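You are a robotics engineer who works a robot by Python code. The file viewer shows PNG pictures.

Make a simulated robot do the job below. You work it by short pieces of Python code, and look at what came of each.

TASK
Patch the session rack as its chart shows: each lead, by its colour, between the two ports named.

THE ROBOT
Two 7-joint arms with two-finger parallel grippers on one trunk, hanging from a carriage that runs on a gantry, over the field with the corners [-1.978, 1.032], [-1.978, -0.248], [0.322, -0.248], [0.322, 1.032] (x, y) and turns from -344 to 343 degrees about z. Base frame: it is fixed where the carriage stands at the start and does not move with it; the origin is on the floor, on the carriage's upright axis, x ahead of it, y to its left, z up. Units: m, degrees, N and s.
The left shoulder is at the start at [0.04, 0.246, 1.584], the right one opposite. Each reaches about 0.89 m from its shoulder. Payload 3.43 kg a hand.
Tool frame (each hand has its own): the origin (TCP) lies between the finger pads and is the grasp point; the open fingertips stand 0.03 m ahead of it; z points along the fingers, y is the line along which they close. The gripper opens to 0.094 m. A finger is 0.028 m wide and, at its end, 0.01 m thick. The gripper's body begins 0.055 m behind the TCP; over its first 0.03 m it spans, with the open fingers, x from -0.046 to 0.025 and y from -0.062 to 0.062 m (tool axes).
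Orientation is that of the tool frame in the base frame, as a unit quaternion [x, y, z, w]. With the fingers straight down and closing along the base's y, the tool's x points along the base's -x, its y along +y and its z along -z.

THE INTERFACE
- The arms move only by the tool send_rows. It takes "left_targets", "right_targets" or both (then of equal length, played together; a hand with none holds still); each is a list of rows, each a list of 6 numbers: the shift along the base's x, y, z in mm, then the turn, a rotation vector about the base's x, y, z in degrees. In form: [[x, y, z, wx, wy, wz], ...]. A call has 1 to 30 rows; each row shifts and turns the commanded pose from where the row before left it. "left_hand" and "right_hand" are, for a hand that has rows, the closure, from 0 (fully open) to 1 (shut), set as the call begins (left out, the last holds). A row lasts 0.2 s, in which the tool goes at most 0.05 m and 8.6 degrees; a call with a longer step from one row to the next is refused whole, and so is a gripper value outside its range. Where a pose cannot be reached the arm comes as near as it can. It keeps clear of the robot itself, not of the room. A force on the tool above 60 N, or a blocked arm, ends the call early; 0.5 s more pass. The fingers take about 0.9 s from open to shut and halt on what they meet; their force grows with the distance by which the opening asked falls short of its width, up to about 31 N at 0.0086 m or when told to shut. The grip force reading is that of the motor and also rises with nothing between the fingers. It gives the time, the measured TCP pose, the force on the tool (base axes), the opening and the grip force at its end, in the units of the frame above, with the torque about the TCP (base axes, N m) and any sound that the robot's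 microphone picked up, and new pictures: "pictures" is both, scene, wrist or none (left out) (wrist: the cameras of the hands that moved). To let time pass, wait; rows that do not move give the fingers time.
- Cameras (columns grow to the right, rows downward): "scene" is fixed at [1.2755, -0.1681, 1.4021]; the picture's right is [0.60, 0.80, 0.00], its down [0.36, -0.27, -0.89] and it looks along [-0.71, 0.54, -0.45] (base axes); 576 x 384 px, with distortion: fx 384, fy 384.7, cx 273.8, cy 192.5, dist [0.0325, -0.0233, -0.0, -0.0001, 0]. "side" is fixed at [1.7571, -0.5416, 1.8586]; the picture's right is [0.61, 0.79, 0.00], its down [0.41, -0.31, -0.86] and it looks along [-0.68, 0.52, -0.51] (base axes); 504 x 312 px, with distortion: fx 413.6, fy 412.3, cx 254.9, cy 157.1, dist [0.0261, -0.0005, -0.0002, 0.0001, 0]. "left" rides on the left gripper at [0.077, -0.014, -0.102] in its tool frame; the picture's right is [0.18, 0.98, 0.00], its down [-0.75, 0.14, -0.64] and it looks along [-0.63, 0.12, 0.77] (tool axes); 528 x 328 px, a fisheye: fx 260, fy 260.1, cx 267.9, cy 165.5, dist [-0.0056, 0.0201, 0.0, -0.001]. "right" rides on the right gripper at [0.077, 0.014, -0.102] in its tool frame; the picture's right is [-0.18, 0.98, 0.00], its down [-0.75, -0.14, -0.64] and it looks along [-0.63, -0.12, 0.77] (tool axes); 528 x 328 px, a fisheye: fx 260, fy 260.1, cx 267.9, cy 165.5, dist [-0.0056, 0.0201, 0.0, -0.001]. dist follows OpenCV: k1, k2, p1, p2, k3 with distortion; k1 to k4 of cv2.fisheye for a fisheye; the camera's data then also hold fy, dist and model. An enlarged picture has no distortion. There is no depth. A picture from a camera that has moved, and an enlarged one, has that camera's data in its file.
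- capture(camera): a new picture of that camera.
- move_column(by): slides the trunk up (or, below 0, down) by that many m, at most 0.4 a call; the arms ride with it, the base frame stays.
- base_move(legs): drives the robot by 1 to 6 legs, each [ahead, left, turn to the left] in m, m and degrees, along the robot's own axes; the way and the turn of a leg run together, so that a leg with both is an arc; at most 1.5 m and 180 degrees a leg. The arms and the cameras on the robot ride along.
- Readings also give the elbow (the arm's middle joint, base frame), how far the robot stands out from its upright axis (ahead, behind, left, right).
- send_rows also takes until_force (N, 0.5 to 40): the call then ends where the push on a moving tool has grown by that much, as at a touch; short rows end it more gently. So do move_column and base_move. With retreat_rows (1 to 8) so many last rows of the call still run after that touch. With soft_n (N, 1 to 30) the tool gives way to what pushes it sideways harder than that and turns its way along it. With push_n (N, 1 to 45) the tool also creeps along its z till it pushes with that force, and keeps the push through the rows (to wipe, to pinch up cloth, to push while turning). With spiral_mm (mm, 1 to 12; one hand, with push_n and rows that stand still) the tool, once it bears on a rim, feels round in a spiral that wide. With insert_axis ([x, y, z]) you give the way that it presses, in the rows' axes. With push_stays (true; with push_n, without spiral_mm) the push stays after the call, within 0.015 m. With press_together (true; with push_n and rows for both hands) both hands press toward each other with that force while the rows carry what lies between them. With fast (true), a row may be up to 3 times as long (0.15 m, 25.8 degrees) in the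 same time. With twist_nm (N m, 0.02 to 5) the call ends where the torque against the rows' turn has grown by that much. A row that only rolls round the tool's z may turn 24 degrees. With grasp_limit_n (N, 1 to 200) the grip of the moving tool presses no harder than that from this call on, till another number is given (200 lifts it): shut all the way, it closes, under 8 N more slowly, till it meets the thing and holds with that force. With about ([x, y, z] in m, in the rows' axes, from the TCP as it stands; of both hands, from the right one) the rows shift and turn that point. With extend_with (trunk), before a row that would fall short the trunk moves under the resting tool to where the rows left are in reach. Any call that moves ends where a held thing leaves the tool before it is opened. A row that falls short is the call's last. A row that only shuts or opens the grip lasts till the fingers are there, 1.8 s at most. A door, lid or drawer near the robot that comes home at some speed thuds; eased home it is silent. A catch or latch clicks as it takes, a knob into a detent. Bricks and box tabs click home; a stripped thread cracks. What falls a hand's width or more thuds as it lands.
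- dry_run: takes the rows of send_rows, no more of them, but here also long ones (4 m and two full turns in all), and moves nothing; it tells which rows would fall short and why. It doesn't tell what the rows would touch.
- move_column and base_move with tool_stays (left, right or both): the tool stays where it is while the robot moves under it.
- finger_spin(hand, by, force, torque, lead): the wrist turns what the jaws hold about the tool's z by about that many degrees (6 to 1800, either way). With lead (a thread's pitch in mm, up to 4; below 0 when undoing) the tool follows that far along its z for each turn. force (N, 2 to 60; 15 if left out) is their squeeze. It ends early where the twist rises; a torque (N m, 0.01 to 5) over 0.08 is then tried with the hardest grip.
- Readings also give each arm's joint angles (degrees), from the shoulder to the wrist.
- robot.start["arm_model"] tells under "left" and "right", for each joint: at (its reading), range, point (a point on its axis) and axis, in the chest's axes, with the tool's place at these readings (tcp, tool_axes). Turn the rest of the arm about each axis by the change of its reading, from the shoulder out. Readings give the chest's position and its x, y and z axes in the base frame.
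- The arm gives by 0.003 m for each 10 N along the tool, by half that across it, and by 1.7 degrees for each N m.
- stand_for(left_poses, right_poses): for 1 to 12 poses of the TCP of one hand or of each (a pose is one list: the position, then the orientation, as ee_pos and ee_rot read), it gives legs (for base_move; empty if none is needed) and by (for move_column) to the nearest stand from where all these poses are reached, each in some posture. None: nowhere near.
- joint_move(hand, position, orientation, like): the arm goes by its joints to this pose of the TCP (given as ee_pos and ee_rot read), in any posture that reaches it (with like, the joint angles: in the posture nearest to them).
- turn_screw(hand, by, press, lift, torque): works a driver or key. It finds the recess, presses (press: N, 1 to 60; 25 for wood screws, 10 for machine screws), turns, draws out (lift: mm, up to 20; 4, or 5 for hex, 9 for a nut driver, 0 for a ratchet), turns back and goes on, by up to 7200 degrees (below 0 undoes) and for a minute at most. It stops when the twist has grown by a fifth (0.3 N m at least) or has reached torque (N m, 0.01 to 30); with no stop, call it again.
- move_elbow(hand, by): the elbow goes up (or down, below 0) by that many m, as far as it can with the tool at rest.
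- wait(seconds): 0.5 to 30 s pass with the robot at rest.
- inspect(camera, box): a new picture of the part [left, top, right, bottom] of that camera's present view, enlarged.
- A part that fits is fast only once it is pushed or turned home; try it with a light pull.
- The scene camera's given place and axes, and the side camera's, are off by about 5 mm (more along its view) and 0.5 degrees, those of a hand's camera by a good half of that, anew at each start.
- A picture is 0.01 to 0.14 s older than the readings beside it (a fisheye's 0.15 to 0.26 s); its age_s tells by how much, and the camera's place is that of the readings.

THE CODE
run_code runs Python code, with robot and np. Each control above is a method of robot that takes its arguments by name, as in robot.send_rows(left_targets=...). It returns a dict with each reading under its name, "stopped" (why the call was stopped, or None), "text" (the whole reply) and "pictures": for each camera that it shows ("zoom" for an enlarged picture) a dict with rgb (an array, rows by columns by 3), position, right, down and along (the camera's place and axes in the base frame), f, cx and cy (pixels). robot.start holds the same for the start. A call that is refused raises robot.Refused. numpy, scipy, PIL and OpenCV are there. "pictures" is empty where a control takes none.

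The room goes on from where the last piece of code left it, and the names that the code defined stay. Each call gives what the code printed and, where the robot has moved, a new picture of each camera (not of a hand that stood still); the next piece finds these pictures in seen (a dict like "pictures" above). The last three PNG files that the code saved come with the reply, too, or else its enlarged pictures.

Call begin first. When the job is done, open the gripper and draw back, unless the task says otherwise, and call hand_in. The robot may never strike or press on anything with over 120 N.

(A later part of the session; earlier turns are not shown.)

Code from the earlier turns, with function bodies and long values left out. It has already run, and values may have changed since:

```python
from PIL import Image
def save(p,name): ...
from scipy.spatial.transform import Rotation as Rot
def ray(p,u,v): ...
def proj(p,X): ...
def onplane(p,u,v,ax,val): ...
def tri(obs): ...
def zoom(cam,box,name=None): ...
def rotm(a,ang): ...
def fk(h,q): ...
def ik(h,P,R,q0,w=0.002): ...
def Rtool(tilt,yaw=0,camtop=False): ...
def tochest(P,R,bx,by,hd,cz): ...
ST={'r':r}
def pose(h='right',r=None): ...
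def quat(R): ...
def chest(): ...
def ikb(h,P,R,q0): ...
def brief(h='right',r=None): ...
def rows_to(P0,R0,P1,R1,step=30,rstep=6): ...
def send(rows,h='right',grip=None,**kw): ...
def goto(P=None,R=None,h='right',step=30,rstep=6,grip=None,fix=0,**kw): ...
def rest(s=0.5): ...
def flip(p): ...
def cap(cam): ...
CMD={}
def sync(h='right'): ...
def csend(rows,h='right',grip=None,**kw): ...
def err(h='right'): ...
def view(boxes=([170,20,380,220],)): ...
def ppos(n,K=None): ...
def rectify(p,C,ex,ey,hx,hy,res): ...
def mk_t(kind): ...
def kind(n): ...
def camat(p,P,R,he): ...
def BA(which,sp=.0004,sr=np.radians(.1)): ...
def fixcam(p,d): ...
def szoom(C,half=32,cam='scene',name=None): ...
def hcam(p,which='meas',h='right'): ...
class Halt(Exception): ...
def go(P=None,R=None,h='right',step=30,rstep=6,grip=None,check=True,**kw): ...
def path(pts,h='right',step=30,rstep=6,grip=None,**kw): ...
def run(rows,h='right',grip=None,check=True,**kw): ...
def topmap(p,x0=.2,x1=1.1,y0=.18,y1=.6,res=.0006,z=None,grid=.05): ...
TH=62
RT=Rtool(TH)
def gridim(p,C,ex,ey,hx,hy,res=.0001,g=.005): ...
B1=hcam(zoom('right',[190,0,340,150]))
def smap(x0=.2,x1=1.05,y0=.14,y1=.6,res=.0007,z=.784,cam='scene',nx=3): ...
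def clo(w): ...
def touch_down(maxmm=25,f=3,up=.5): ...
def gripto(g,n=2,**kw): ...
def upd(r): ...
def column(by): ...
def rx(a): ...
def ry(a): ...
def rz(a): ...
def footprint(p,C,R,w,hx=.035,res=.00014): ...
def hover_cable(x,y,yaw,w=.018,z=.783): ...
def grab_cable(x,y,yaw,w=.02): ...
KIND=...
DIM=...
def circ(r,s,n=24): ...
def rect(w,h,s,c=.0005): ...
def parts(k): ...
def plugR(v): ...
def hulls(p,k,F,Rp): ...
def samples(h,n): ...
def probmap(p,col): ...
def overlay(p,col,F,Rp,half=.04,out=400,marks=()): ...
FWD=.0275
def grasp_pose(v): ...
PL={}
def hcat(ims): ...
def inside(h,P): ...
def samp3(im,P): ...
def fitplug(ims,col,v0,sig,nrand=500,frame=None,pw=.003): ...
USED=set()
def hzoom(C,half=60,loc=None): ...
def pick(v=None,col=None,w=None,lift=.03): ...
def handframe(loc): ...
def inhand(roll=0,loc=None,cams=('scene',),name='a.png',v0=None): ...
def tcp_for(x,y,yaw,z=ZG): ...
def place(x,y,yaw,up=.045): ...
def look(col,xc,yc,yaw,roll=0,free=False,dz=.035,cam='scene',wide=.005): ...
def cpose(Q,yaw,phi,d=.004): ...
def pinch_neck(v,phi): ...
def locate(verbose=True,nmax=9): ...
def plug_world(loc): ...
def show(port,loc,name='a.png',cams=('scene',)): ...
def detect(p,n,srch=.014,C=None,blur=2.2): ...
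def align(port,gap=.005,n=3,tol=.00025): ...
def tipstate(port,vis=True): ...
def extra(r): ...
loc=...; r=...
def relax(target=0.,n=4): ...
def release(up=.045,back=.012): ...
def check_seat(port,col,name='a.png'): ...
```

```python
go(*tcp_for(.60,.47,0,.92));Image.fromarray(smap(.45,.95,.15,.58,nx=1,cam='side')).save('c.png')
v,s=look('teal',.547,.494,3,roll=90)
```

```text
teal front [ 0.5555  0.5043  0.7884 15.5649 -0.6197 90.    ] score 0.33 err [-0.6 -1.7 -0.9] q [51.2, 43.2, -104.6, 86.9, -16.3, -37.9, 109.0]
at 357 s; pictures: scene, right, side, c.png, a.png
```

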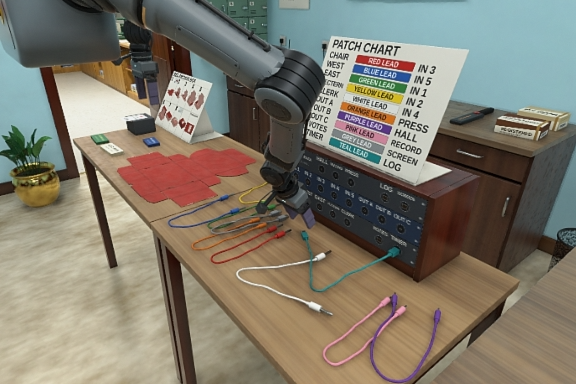

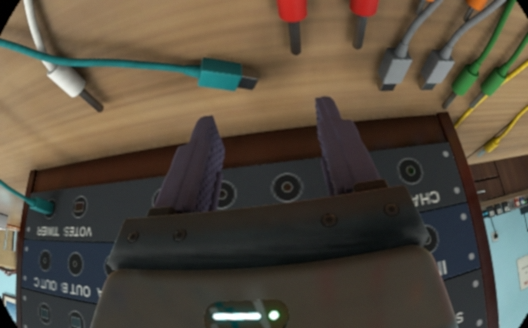

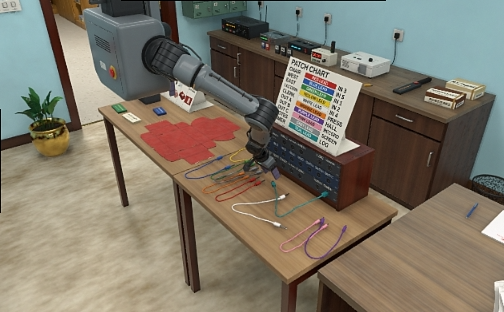

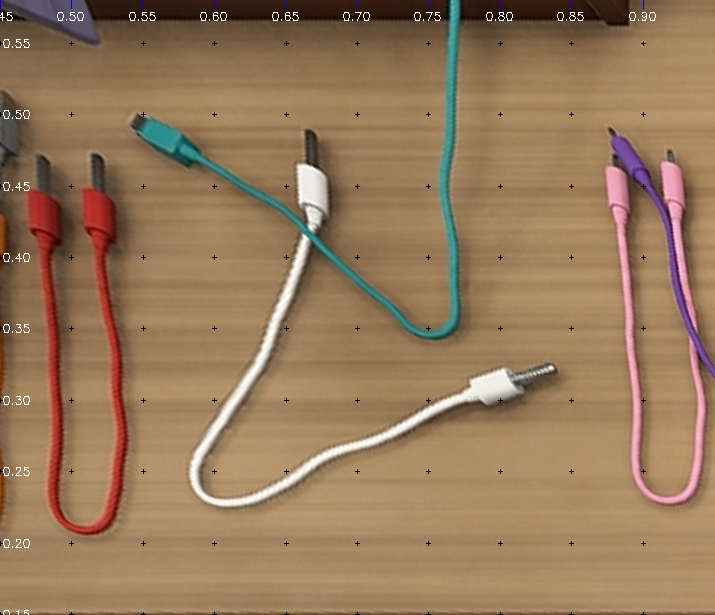

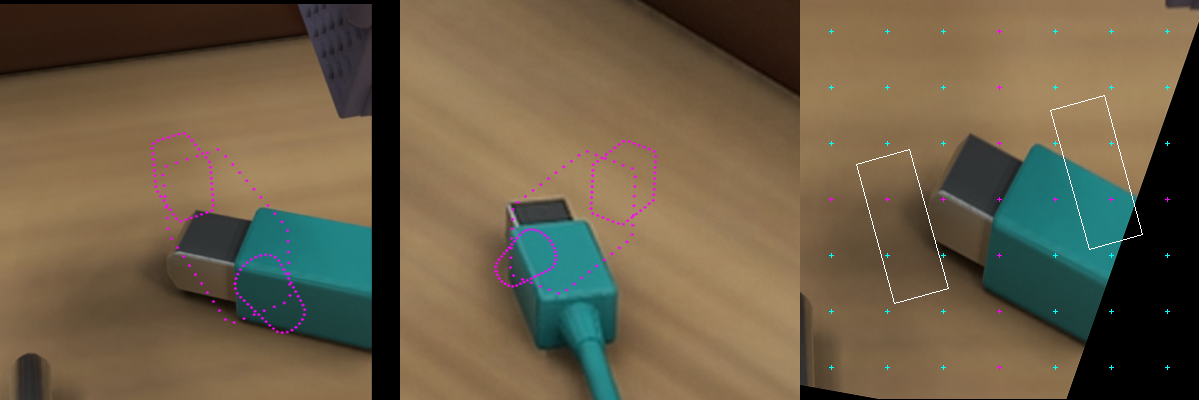

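```python
go(*tcp_for(.58,.46,30,.92));v,s=look('teal',.571,.478,62,roll=0)
v2,s2=fitplug(PL['ims'],'teal',np.r_[v[:2],.7882,v[3],0,90],[.003,.003,.0008,5,.7,0],400);print(v2,s2)
```

```text
teal front [ 0.5588  0.4851  0.7853 60.6939 -0.0669  0.    ] score 1.49 err [-0.1 -0.2 -1. ] q [60.8, 47.3, -117.2, 77.2, -14.6, 5.4, 58.2]
[ 0.5615  0.4815  0.7882 67.3224 -0.3795 90.    ] 1.1877017479751268
at 361 s; pictures: scene, right, side, a.png
```

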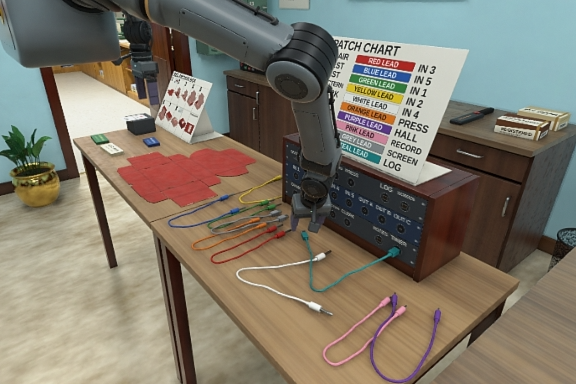

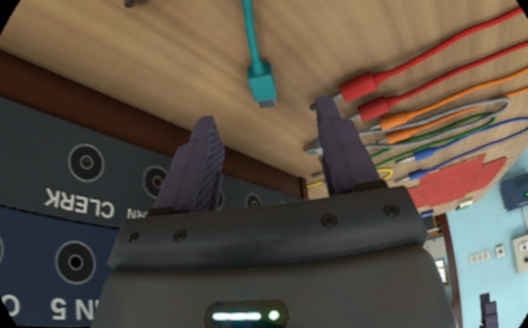

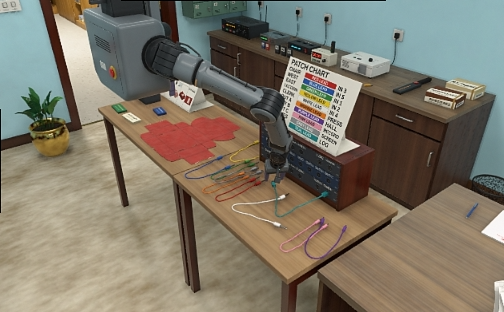

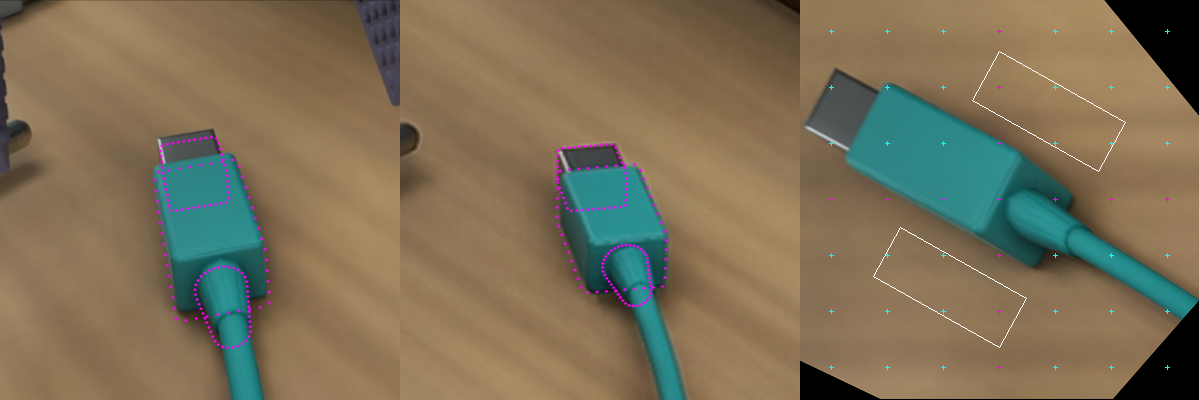

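```python
go(*tcp_for(.55,.44,20,.93));go(*tcp_for(.46,.47,0,.92))
C=ppos('TIMER');ims=[szoom(C),szoom(C,26,'side')]
for ww,hh in((.0163,.0123),(.016,.013),(.016,.0137),(.0155,.013),(.015,.013),(.016,.014)):
    DIM['usb'].update(w=ww,h=hh);v,s=fitplug([B1],'grey',[.4533,.5005,.78+hh/2,-2,0,0],[.001,.001,0,1,0,0],60)
    v2,s2=fitplug(ims,'teal',np.r_[C,0,0,0],[.0003,.0003,.0003,.5,.5,0],60);v3,s3=fitplug(PL['ims'][:1],'teal',[.5588,.4851,.78+hh/2,61,0,0],[.002,.002,0,2,0,0],100)
    print(ww,hh,round(s,2),round(s2,2),round(s3,2),((v2[:3]-C)*1000).round(1))
```

```text
0.0163 0.0123 1.12 1.9 1.03 [ 0.4 -0.2 -0.1]
0.016 0.013 1.11 1.91 1.01 [ 0.4 -0.  -0.4]
0.016 0.0137 1.1 1.79 0.91 [ 0.4 -0.1 -0.4]
0.0155 0.013 1.03 1.92 1.14 [ 0.4 -0.2 -0.2]
0.015 0.013 0.91 1.86 1.14 [ 0.4 -0.1 -0.3]
0.016 0.014 1.1 1.71 0.89 [ 0.4 -0.1 -0.4]
at 365 s; pictures: scene, right, side, 607_zoom.png, 608_zoom.png
```

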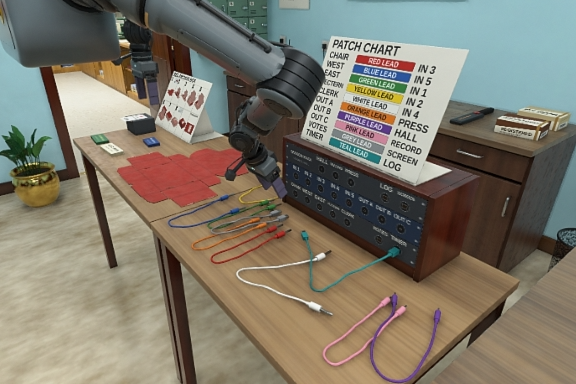

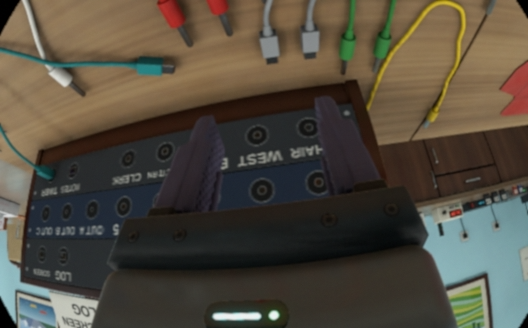

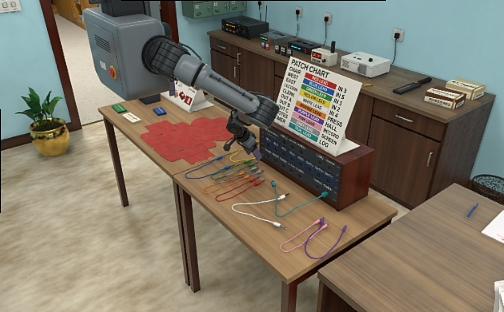

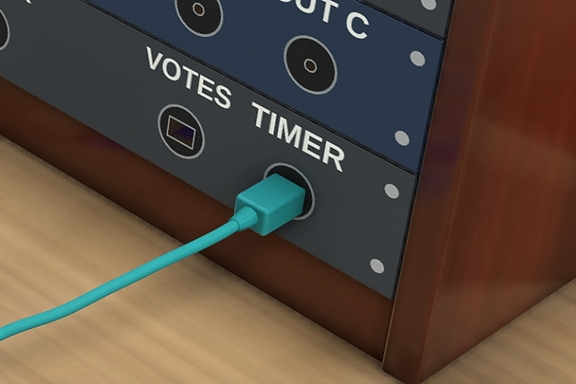

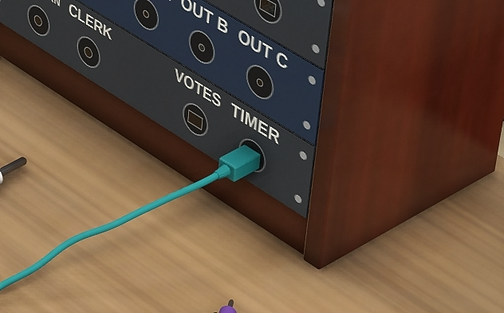

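```python
DIM['usb'].update(w=.016,h=.0128)
def rect(w,h,s,c=.0009):
    return np.array([[a*(w/2-i*c),s,b*(h/2-(1-i)*c)] for a in(1,-1) for b in(1,-1) for i in(0,1)])
def inhand(loc=None,cams=('scene','side'),name='b.png',v0=None,sig=None):
    col=PL['col'];k=KIND[col];loc=loc or locate(nmax=5);fr=handframe(loc)
    if v0 is None:v0=[0,FWD,-.0327+DIM[k]['h']/2,0,0,0]
    C=fr[0]+fr[1]@np.array(v0[:3]);ims=[hzoom(C,45,loc)]+[szoom(C,32 if c=='scene' else 26,c) for c in cams]
    v,s=fitplug(ims,col,v0,sig or [.0002,.0015,.0005,.2,1.5,0],300,frame=fr,pw=.015);PL['h']=v;PL['hims']=ims
    F=fr[0]+fr[1]@v[:3];Rp=fr[1]@plugR(v);print('in hand',(v[:3]*1000).round(2),v[3:].round(1),'score %.2f'%s)
    Image.fromarray(hcat([overlay(p,col,F,Rp,.04,400) for p in ims])).save(name);return v
def push_home(port):
    pin=DIM[KIND[PL['col']]]['pin']*1000;snap=False
    r=csend([[0,1,0,0,0,0]]*10,until_force=5);loc,t=tipstate(port)
    if t[1]<2.0 and ST['r']['right_mean force'][1]<-2.5:
        r=csend([[0,1,0,0,0,0]]*3,until_force=4);loc,t=tipstate(port)
        if t[1]<2.5: show(port,loc);raise Halt('on the rim')
    if pin>20:
        r=csend([[0,1.5,0,0,0,0]]*int((pin-5-t[1])/1.5),until_force=7);snap|='heard' in r;loc,t=tipstate(port)
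    for i in range(9):
        r=csend([[0,1,0,0,0,0]]*3,until_force=10);snap|='heard' in r;loc,t=tipstate(port,vis=False);Fy=ST['r']['right_mean force'][1]
        if (snap and Fy<-9) or Fy<-20:break
    loc,t=tipstate(port);print('snap',snap,'depth %.1f of %.0f'%(t[1],pin))
    if not snap or t[1]<pin-1.5: show(port,loc);raise Halt('not home')
    relax(3.,3);loc,t2=tipstate(port)
    if t[1]-t2[1]>.7: raise Halt('came out on pull')
    relax();USED.add(port)
v,s=look('grey',.453,.488,-2)
if s>1.5: pick();rest();inhand()
```

```text
grey front [ 0.4528  0.4995  0.7868 -2.2824 -0.2965  0.    ] score 2.12 err [ 0.1 -0.2 -0.9] q [50.0, 31.0, -102.1, 84.1, -23.8, -48.1, 120.7]
STOPPED: stopped in row 6 (right hand): the force on the tool changed by as much as was asked; the 
touch 0.8133
t 372.7 pos [0.4519, 0.4709, 0.8137] F [-0.2, 0.2, 0.3] M [0.0, -0.01, -0.01] w 0.0151 gf 30.9 q [48.4, 27.7, -105.2, 77.5, -18.8, -45.2, 119.3] elb [0.6852, 0.2746, 1.2299]
loc: 5 rings, vs meas [ 0.25 -0.65  0.52] [-0.11  0.02 -0.06] vs cmd [0.75 0.85 0.12] res 0.05
in hand [ -0.07  28.44 -26.53] [ 0.1 -0.4  0. ] score 1.04
at 374 s; pictures: scene, right, side, a.png, b.png
```

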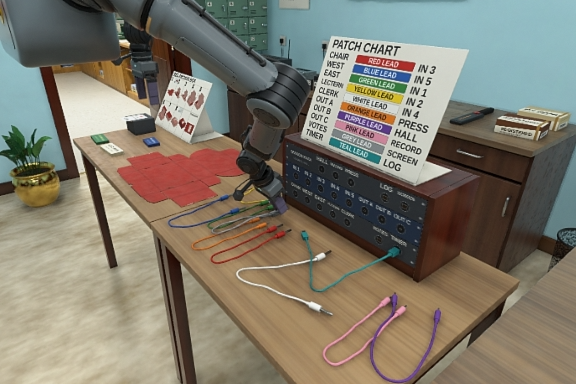

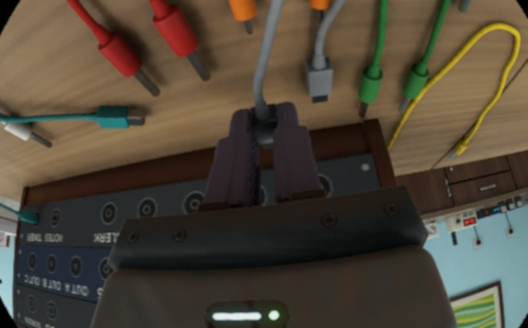

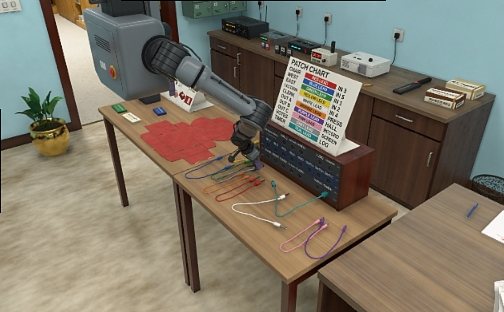

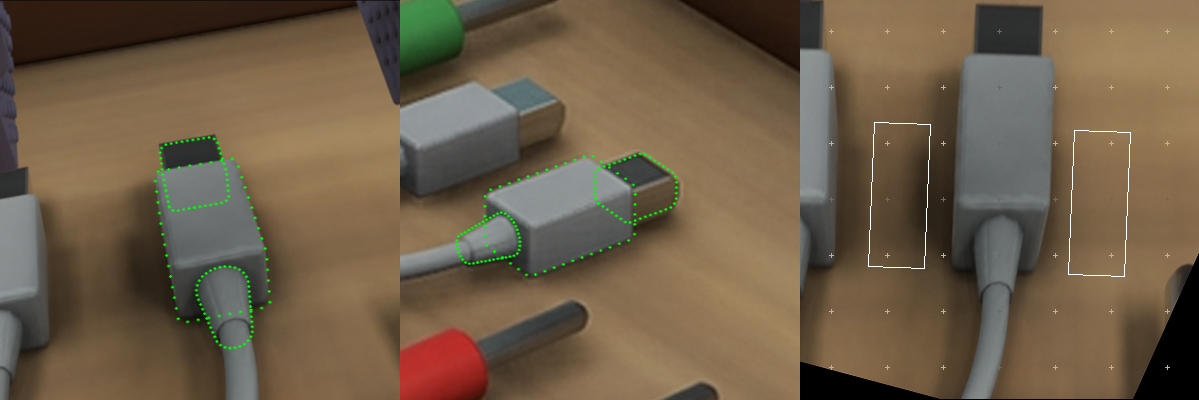

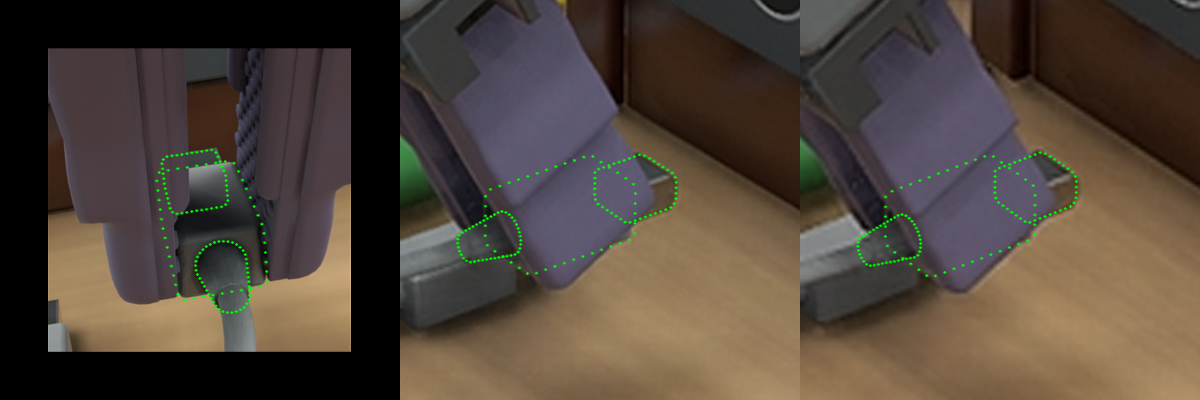

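```python
path([([.45,.45,.92],RT),([.47,.42,1.02],RT)],step=15);column(.08);brief()
a=szoom([.47,.40,.88],60,'side',name='a.png')
```

```text
t 379.3 pos [0.4705, 0.4212, 1.0989] F [-0.4, 0.4, -1.1] M [0.02, -0.01, 0.0] w 0.0151 gf 31.2 q [54.5, 43.5, -84.3, 118.3, -69.8, -57.4, 152.1] elb [0.7656, 0.2659, 1.3719]
at 379 s; pictures: scene, right, left, side, a.png
```

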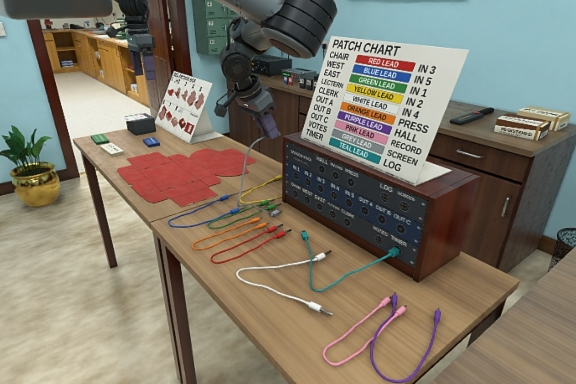

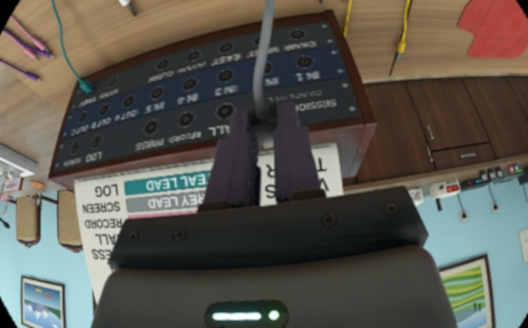

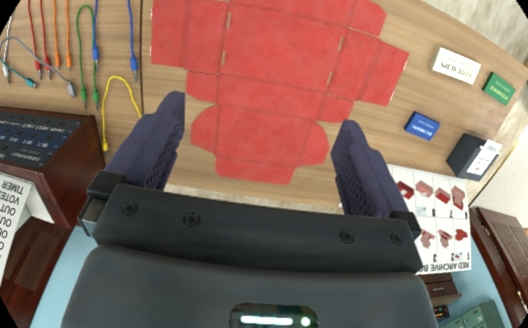

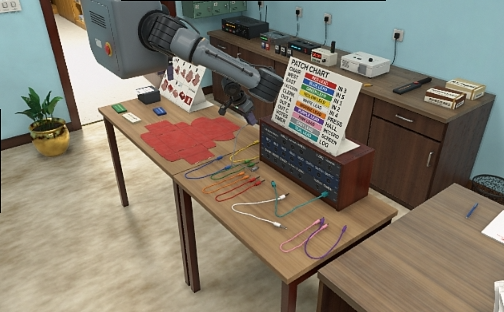

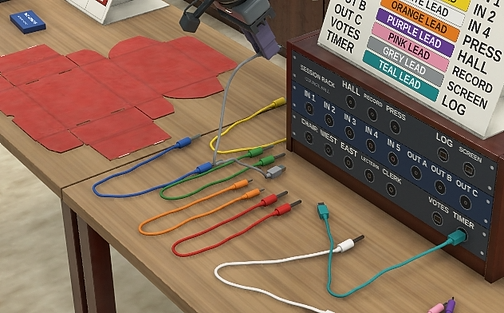

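```python
def pre(port,gap=.02):
    h=PL['h'];pin=DIM[KIND[PL['col']]]['pin'];R=RT
    return ppos(port)-[0,gap+pin,0]-h[:3],R
def insert(port,gap=.004):
    go(*pre(port,gap+.002),step=12);loc=align(port,gap,n=2,tol=.0005);push_home(port)
path([([.56,.43,1.09],RT),([.65,.45,1.02],RT)],step=15);upd(robot.move_column(by=-.08,tool_stays='right'));sync()
path([([.72,.47,.94],RT),pre('VOTES',.025)],step=15);rest();inhand()
insert('VOTES');release();go(CMD['right'][0]+[-.06,-.05,.03],grip=clo(.06));check_seat('VOTES','grey')
Image.fromarray(smap(.35,1.05,.15,.58,nx=1,cam='side')).save('c.png')
```

```text
loc: 5 rings, vs meas [-0.26  0.64 -0.95] [-0.04  0.05  0.05] vs cmd [ 0.4  -0.26 -0.85] res 0.05
in hand [ -0.06  29.09 -26.84] [0. 0. 0.] score 0.89
loc: 3 rings, vs meas [-0.39 -0.05  0.22] [-0.01  0.05  0.06] vs cmd [ 0.28 -0.2  -1.2 ] res 0.03
tip-port [ 0.17 -6.25 -1.26] rot [-0.07 -0.07  0.22]
loc: 3 rings, vs meas [-0.27 -0.5   0.02] [-0.02  0.03  0.09] vs cmd [ 0.27 -0.4  -1.06] res 0.03
tip-port [-0.02 -4.2   0.14] rot [-0.08 -0.09  0.25]
tip-port [-0.    3.78 -0.48] F [-0.81, -3.77, 2.04] M [-0.05, 0.01, 0.0] w 0.0151
tip-port [ 0.72  6.39 -1.06] F [-0.54, -4.54, 1.92] M [-0.06, 0.0, -0.02] w 0.0151
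tip-port [-0.14  8.13 -0.1 ] F [-1.32, -8.41, 3.66] M [-0.09, 0.06, 0.03] w 0.0151
tip-port [0.87 8.53 0.1 ] F [-1.78, -11.43, 5.12] M [-0.09, 0.07, 0.05] w 0.0151
SOUND heard snap
tip-port [ 0.51 12.36 -0.85] F [-1.11, -8.92, 4.55] M [-0.1, 0.07, 0.03] w 0.0151
tip-port [ 0.57 12.41 -1.18] F [-2.29, -14.92, 7.84] M [-0.13, 0.07, 0.05] w 0.0151
tip-port [ 0.22 12.9  -0.72] F [-2.24, -14.89, 7.82] M [-0.15, 0.05, 0.09] w 0.0151
snap True depth 12.9 of 12
Traceback (most recent call last):
  File "code53", line 9, in <module>
    insert('VOTES');release();go(CMD['right'][0]+[-.06,-.05,.03],grip=clo(.06));check_seat('VOTES','grey')
    ~~~~~~^^^^^^^^^
  File "code53", line 6, in insert
    go(*pre(port,gap+.002),step=12);loc=align(port,gap,n=2,tol=.0005);push_home(port)
                                                                      ~~~~~~~~~^^^^^^
  File "code51", line 25, in push_home
    relax(3.,3);loc,t2=tipstate(port)
    ~~~~~^^^^^^
  File "code47", line 8, in relax
    print('relaxed',ST['r']['right_mean force'])
                    ~~~~~~~^^^^^^^^^^^^^^^^^^^^
KeyError: 'right_mean force'
at 404 s; pictures: scene, right, left, side, b.png
```

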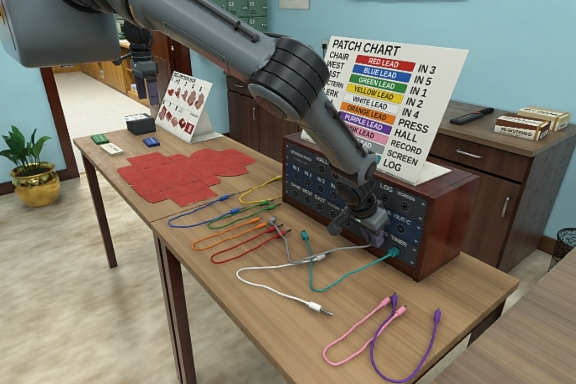

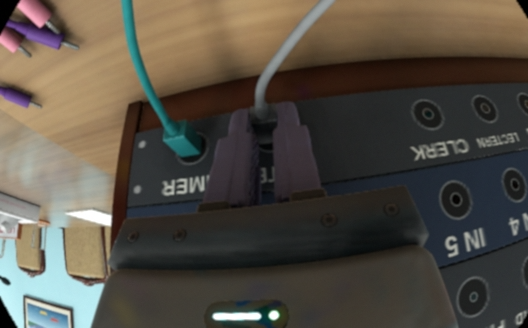

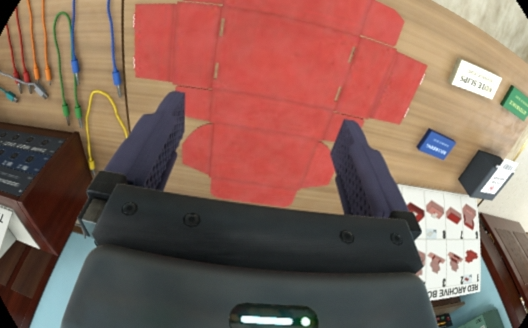

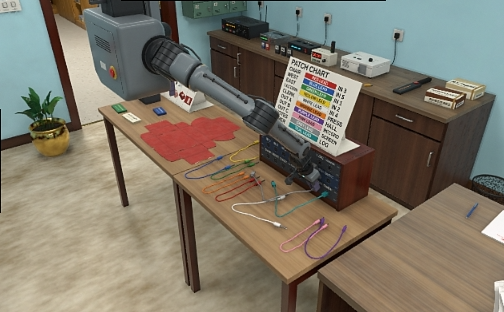

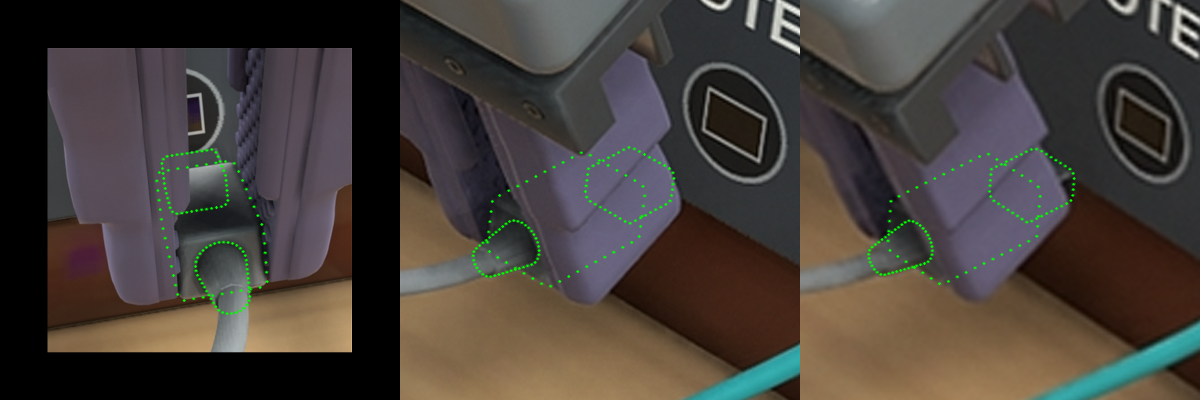

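```python
def relax(target=0.,n=4):
    rest()
    for i in range(n):
        F=np.array(ST['r']['right_mean force'])
        if abs(F[1]-target)<1.2 and abs(F[0])<2 and abs(F[2])<2.5:break
        dy=np.clip((F[1]-target)*.48,-7,3)
        csend([[float(F[0]*.1),float(dy),float((F[2]+(F[1]-target)*.4)*.1),0,0,0]]);rest()
    print('relaxed',ST['r']['right_mean force'])
relax(3.,2);tipstate('VOTES');relax();USED.add('VOTES')
release();go(CMD['right'][0]+[-.06,-.05,.03],grip=clo(.06));check_seat('VOTES','grey')
go(*tcp_for(.87,.44,15,.93));rest();p=hcam(cap('right'))
Image.fromarray(hcat([smap(.35,.8,.15,.58,nx=1,cam='side'),topmap(p,.75,1.05,.15,.58,.0007,.784)])).save('c.png')
```

```text
relaxed [1.37, 3.66, -2.64]
tip-port [ 0.22 12.86 -0.69] F [1.25, 3.81, -2.8] M [0.0, 0.0, -0.03] w 0.0151
relaxed [-0.13, -0.21, 0.51]
VOTES grey front face - port [ 0.34 -0.02 -0.3 ] [0.2 0.5 0. ] score 3.59
at 415 s; pictures: scene, right, side, a.png, c.png
```

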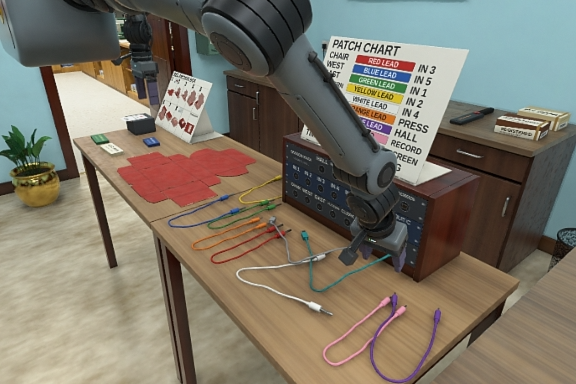

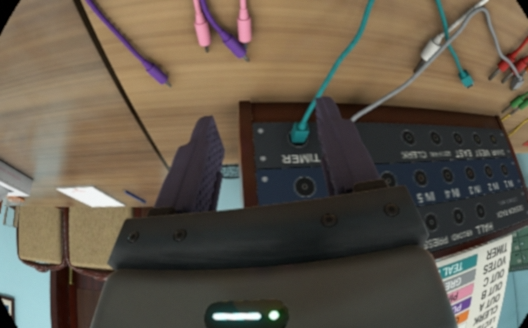

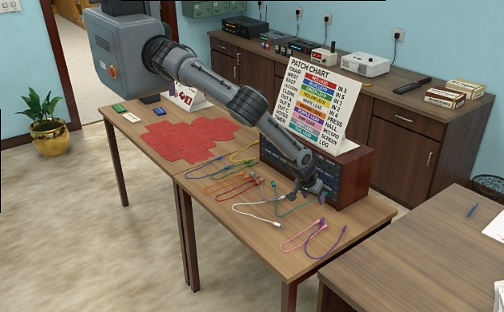

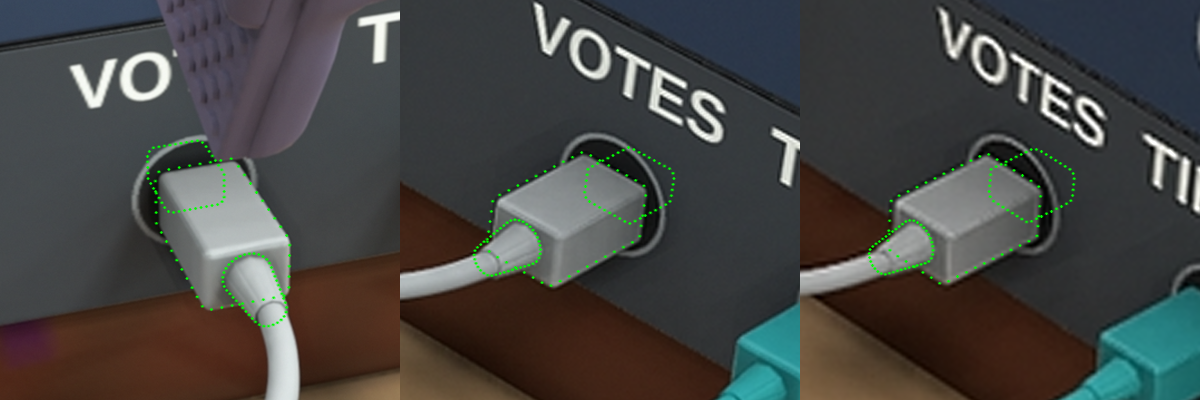

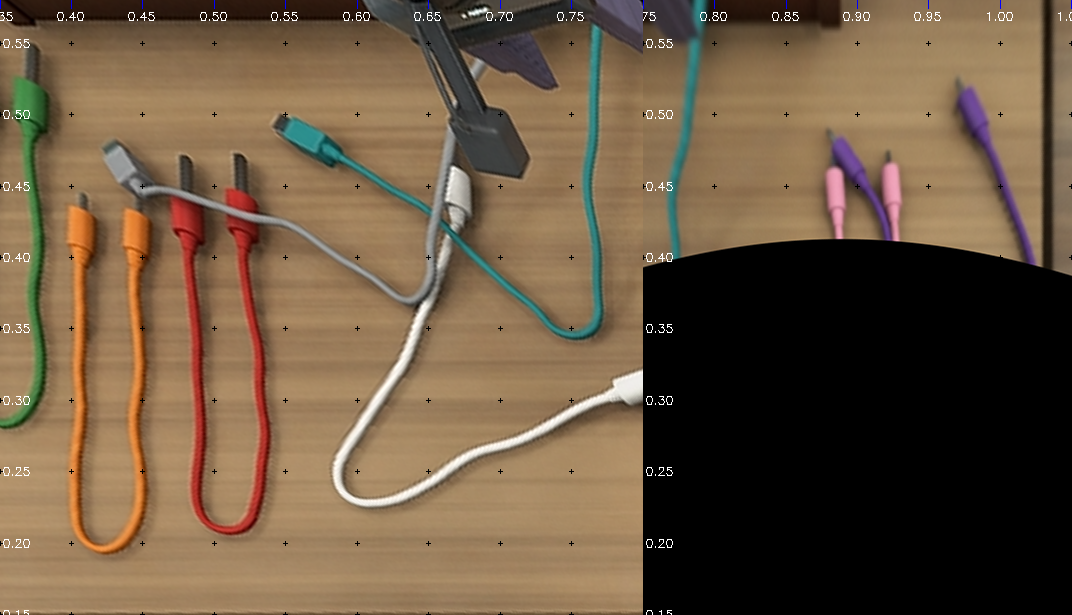

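```python
upd(robot.move_column(by=-.08,tool_stays='right'));sync()
v,s=look('purple',.982,.503,19,cam='side')
if s>1.4:
    pick();go(*tcp_for(.93,.49,-35,.88),step=15);rest();inhand()
```

```text
purple front [ 0.9736  0.5119  0.7859 25.4954  0.164   0.    ] score 1.61 err [-1.5 -0.4  0.9] q [50.4, 61.7, -91.7, 37.0, -25.9, 31.4, 64.0]
STOPPED: stopped in row 7 (right hand): the force on the tool changed by as much as was asked; the 
touch 0.8129
t 426.3 pos [0.9845, 0.4867, 0.8136] F [0.8, 0.1, 2.2] M [0.04, 0.0, 0.0] w 0.0107 gf 30.9 q [47.2, 48.7, -111.7, 14.1, -2.8, 49.0, 80.4] elb [0.7904, 0.2195, 1.1886]
loc: 2 rings, vs meas [0.03 0.12 0.27] [ 0.01 -0.02 -0.01] vs cmd [-0.49  0.45  0.07] res 0.01
in hand [  0.22  27.16 -27.73] [-0.   0.5  0. ] score 1.43
at 431 s; pictures: scene, right, left, side, a.png, b.png
```

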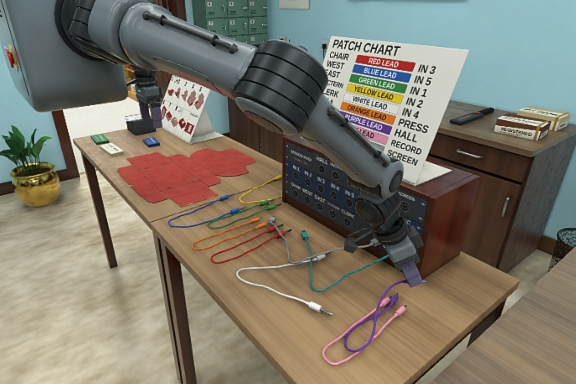

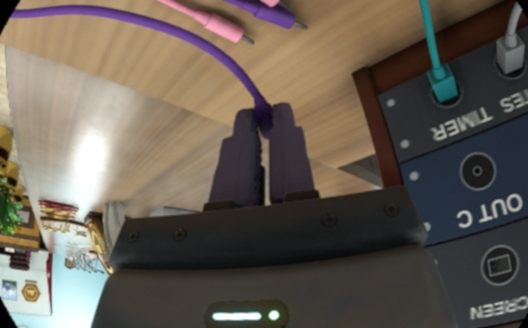

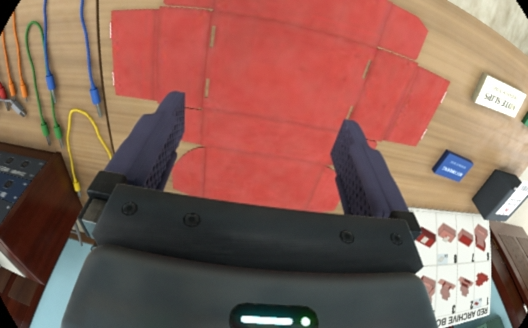

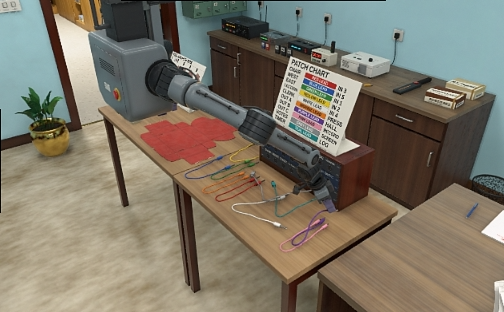

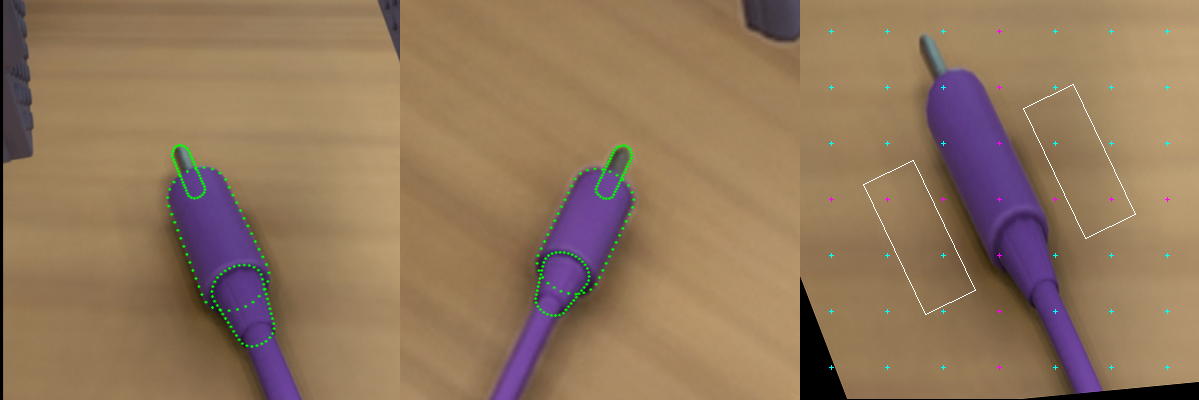

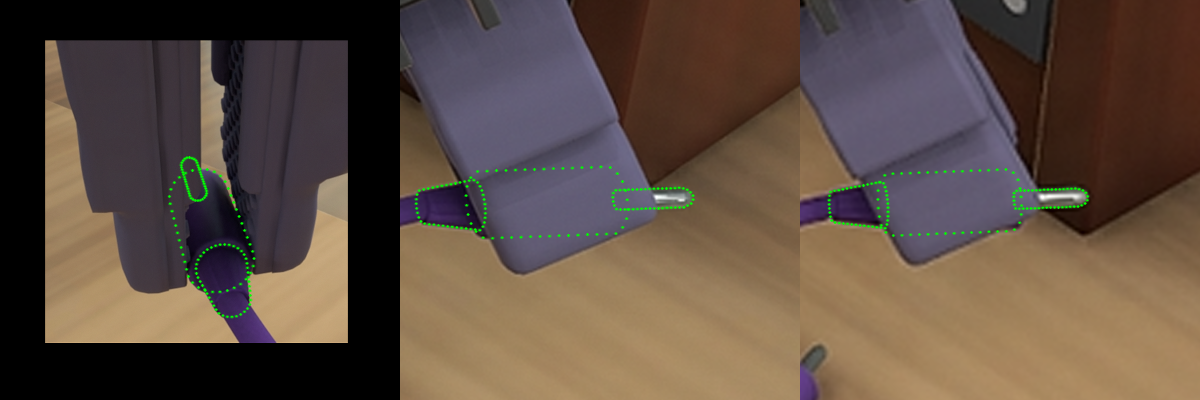

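```python
print(ST['r']['trunk travel left (down, up)'])
path([([.94,.46,.96],Rtool(TH,-10)),([.94,.47,1.07],RT)],step=15);column(.125);a=szoom([.92,.42,.9],60,'side');column(.125);brief();rest(1)
b=szoom([.92,.42,.9],60,'side');Image.fromarray(hcat([a['rgb'],b['rgb']])).save('a.png')
```

```text
[-0.516, 0.265]
t 438.6 pos [0.9394, 0.4714, 1.3189] F [-0.5, -0.2, 0.4] M [0.01, -0.03, 0.01] w 0.0107 gf 30.9 q [77.2, 92.1, -88.1, 89.5, -51.0, 1.4, 88.8] elb [0.8959, 0.067, 1.6088]
at 440 s; pictures: scene, right, left, side, a.png
```

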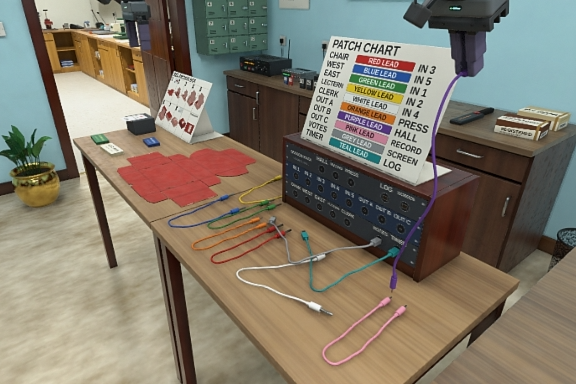

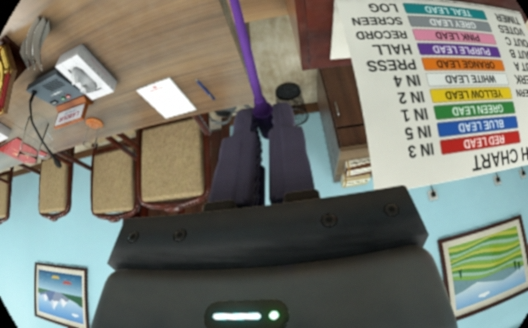

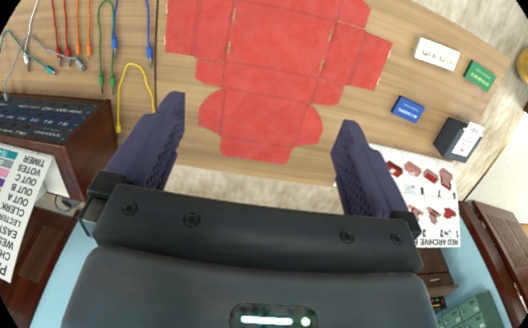

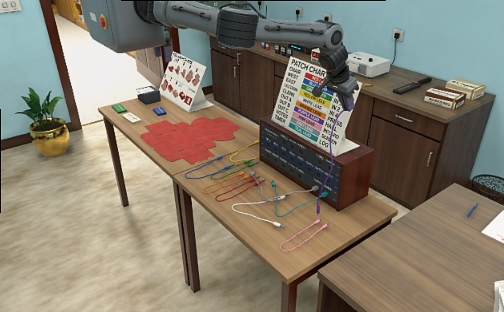

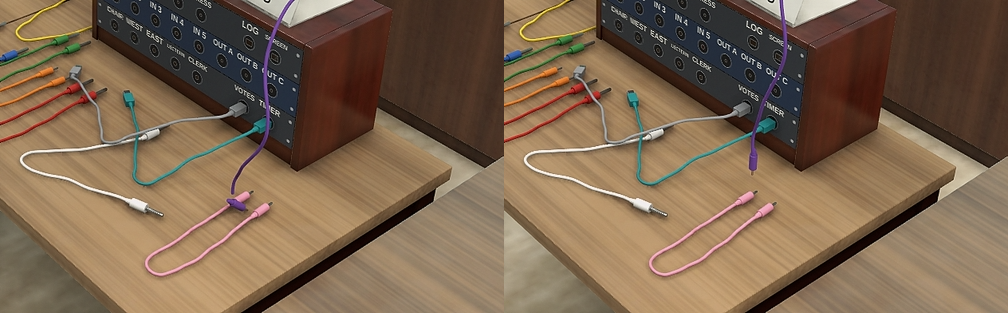

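```python
go([1.015,.55,1.32],RT,step=10);rest(1.5);column(-.045)
go([1.015,.49,1.25],RT,step=10);column(-.05);go([1.0,.42,1.16],RT,step=10);column(-.05);go([.97,.37,1.08],RT,step=10)
a=szoom([.94,.42,.85],50,'side');upd(robot.move_column(by=-.06,tool_stays='right'));sync()
path([([.88,.37,1.01],RT),([.79,.44,.95],RT),pre('OUTB',.025)],step=12);brief()
b=szoom([.90,.42,.82],50,'side');Image.fromarray(hcat([a['rgb'],b['rgb']])).save('a.png')
h0=PL['h'].copy();rest();inhand(v0=h0,sig=[.0002,.0004,.0003,.2,1,0]);PL['h']=h0
```

```text
t 464.3 pos [0.7615, 0.498, 0.9276] F [-0.2, -0.3, -0.2] M [0.03, 0.04, -0.02] w 0.0107 gf 31.0 q [64.0, 70.6, -103.8, 93.6, -24.4, -19.6, 103.8] elb [0.8644, 0.1717, 1.3424]
loc: 5 rings, vs meas [-0.    0.17 -0.63] [0.07 0.01 0.02] vs cmd [-0.55 -0.01 -1.94] res 0.04
in hand [  0.3   27.03 -27.79] [-0.   0.6  0. ] score 1.10
at 465 s; pictures: scene, right, left, side, a.png, b.png
```

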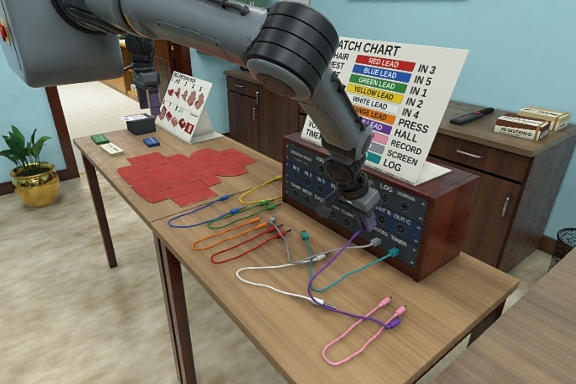

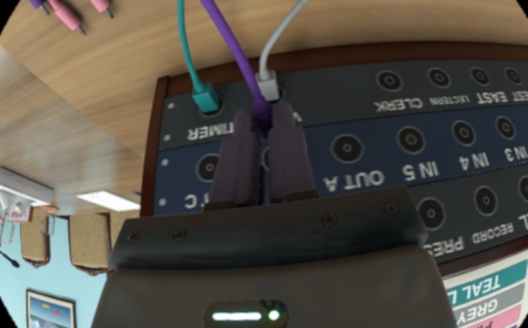

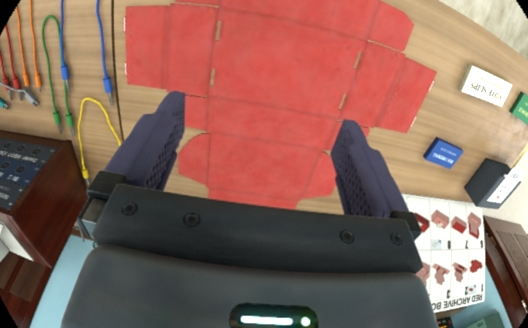

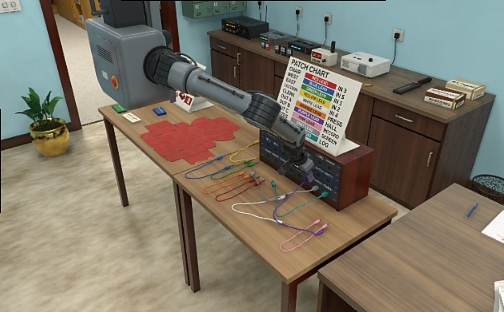

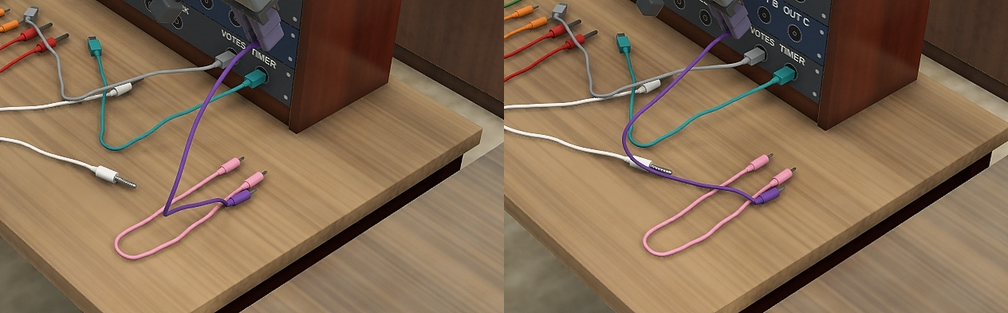

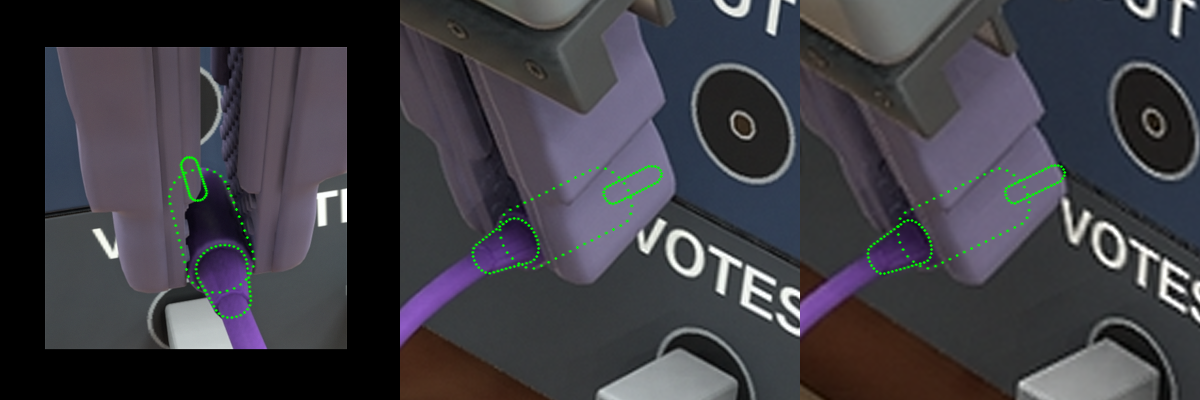

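```python
PL['h'][2]+=.0003
insert('OUTB');release();go(CMD['right'][0]+[.07,-.05,.02],grip=clo(.06));check_seat('OUTB','purple')
```

```text
loc: 5 rings, vs meas [ 0.41  0.33 -0.01] [ 0.07 -0.06  0.08] vs cmd [-0.94 -0.05 -1.22] res 0.03
tip-port [-0.52 -5.98 -1.  ] rot [ 0.6  -0.38 -0.35]
loc: 5 rings, vs meas [-0.67 -0.32 -0.36] [ 0.03 -0.09  0.03] vs cmd [-1.06  0.34 -1.2 ] res 0.03
tip-port [-0.25 -3.66 -0.05] rot [-0.1   0.15  0.08]
tip-port [ 0.4   4.24 -0.15] F [0.26, -2.75, 0.62] M [-0.05, 0.0, -0.01] w 0.0107
tip-port [ 0.3   6.76 -0.73] F [-0.27, -2.88, 0.18] M [-0.08, 0.0, 0.01] w 0.0106
tip-port [ 0.75  7.83 -1.63] F [-0.89, -5.7, 0.75] M [-0.15, 0.01, 0.03] w 0.0106
tip-port [ 0.96  9.47 -2.55] F [-0.12, -9.56, 1.88] M [-0.22, -0.02, 0.0] w 0.0106
tip-port [ 0.65  9.07 -3.64] F [0.33, -13.56, 2.1] M [-0.34, 0.01, 0.06] w 0.0106
tip-port [-0.89  9.3  -4.28] F [-1.12, -16.47, 2.1] M [-0.44, 0.04, 0.05] w 0.0106
tip-port [ 0.41  9.79 -5.97] F [-1.47, -20.86, 2.9] M [-0.49, 0.03, 0.09] w 0.0106
tip-port [ 0.33  9.72 -5.23] F [-1.44, -20.85, 2.65] M [-0.54, 0.07, 0.09] w 0.0106
snap False depth 9.7 of 14
Traceback (most recent call last):
  File "code58", line 3, in <module>
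    insert('OUTB');release();go(CMD['right'][0]+[.07,-.05,.02],grip=clo(.06));check_seat('OUTB','purple')
    ~~~~~~^^^^^^^^
  File "code53", line 6, in insert
    go(*pre(port,gap+.002),step=12);loc=align(port,gap,n=2,tol=.0005);push_home(port)
                                                                      ~~~~~~~~~^^^^^^
  File "code51", line 24, in push_home
    if not snap or t[1]<pin-1.5: show(port,loc);raise Halt('not home')
                                                ^^^^^^^^^^^^^^^^^^^^^^
Halt: not home
at 479 s; pictures: scene, right, left, side, a.png
```

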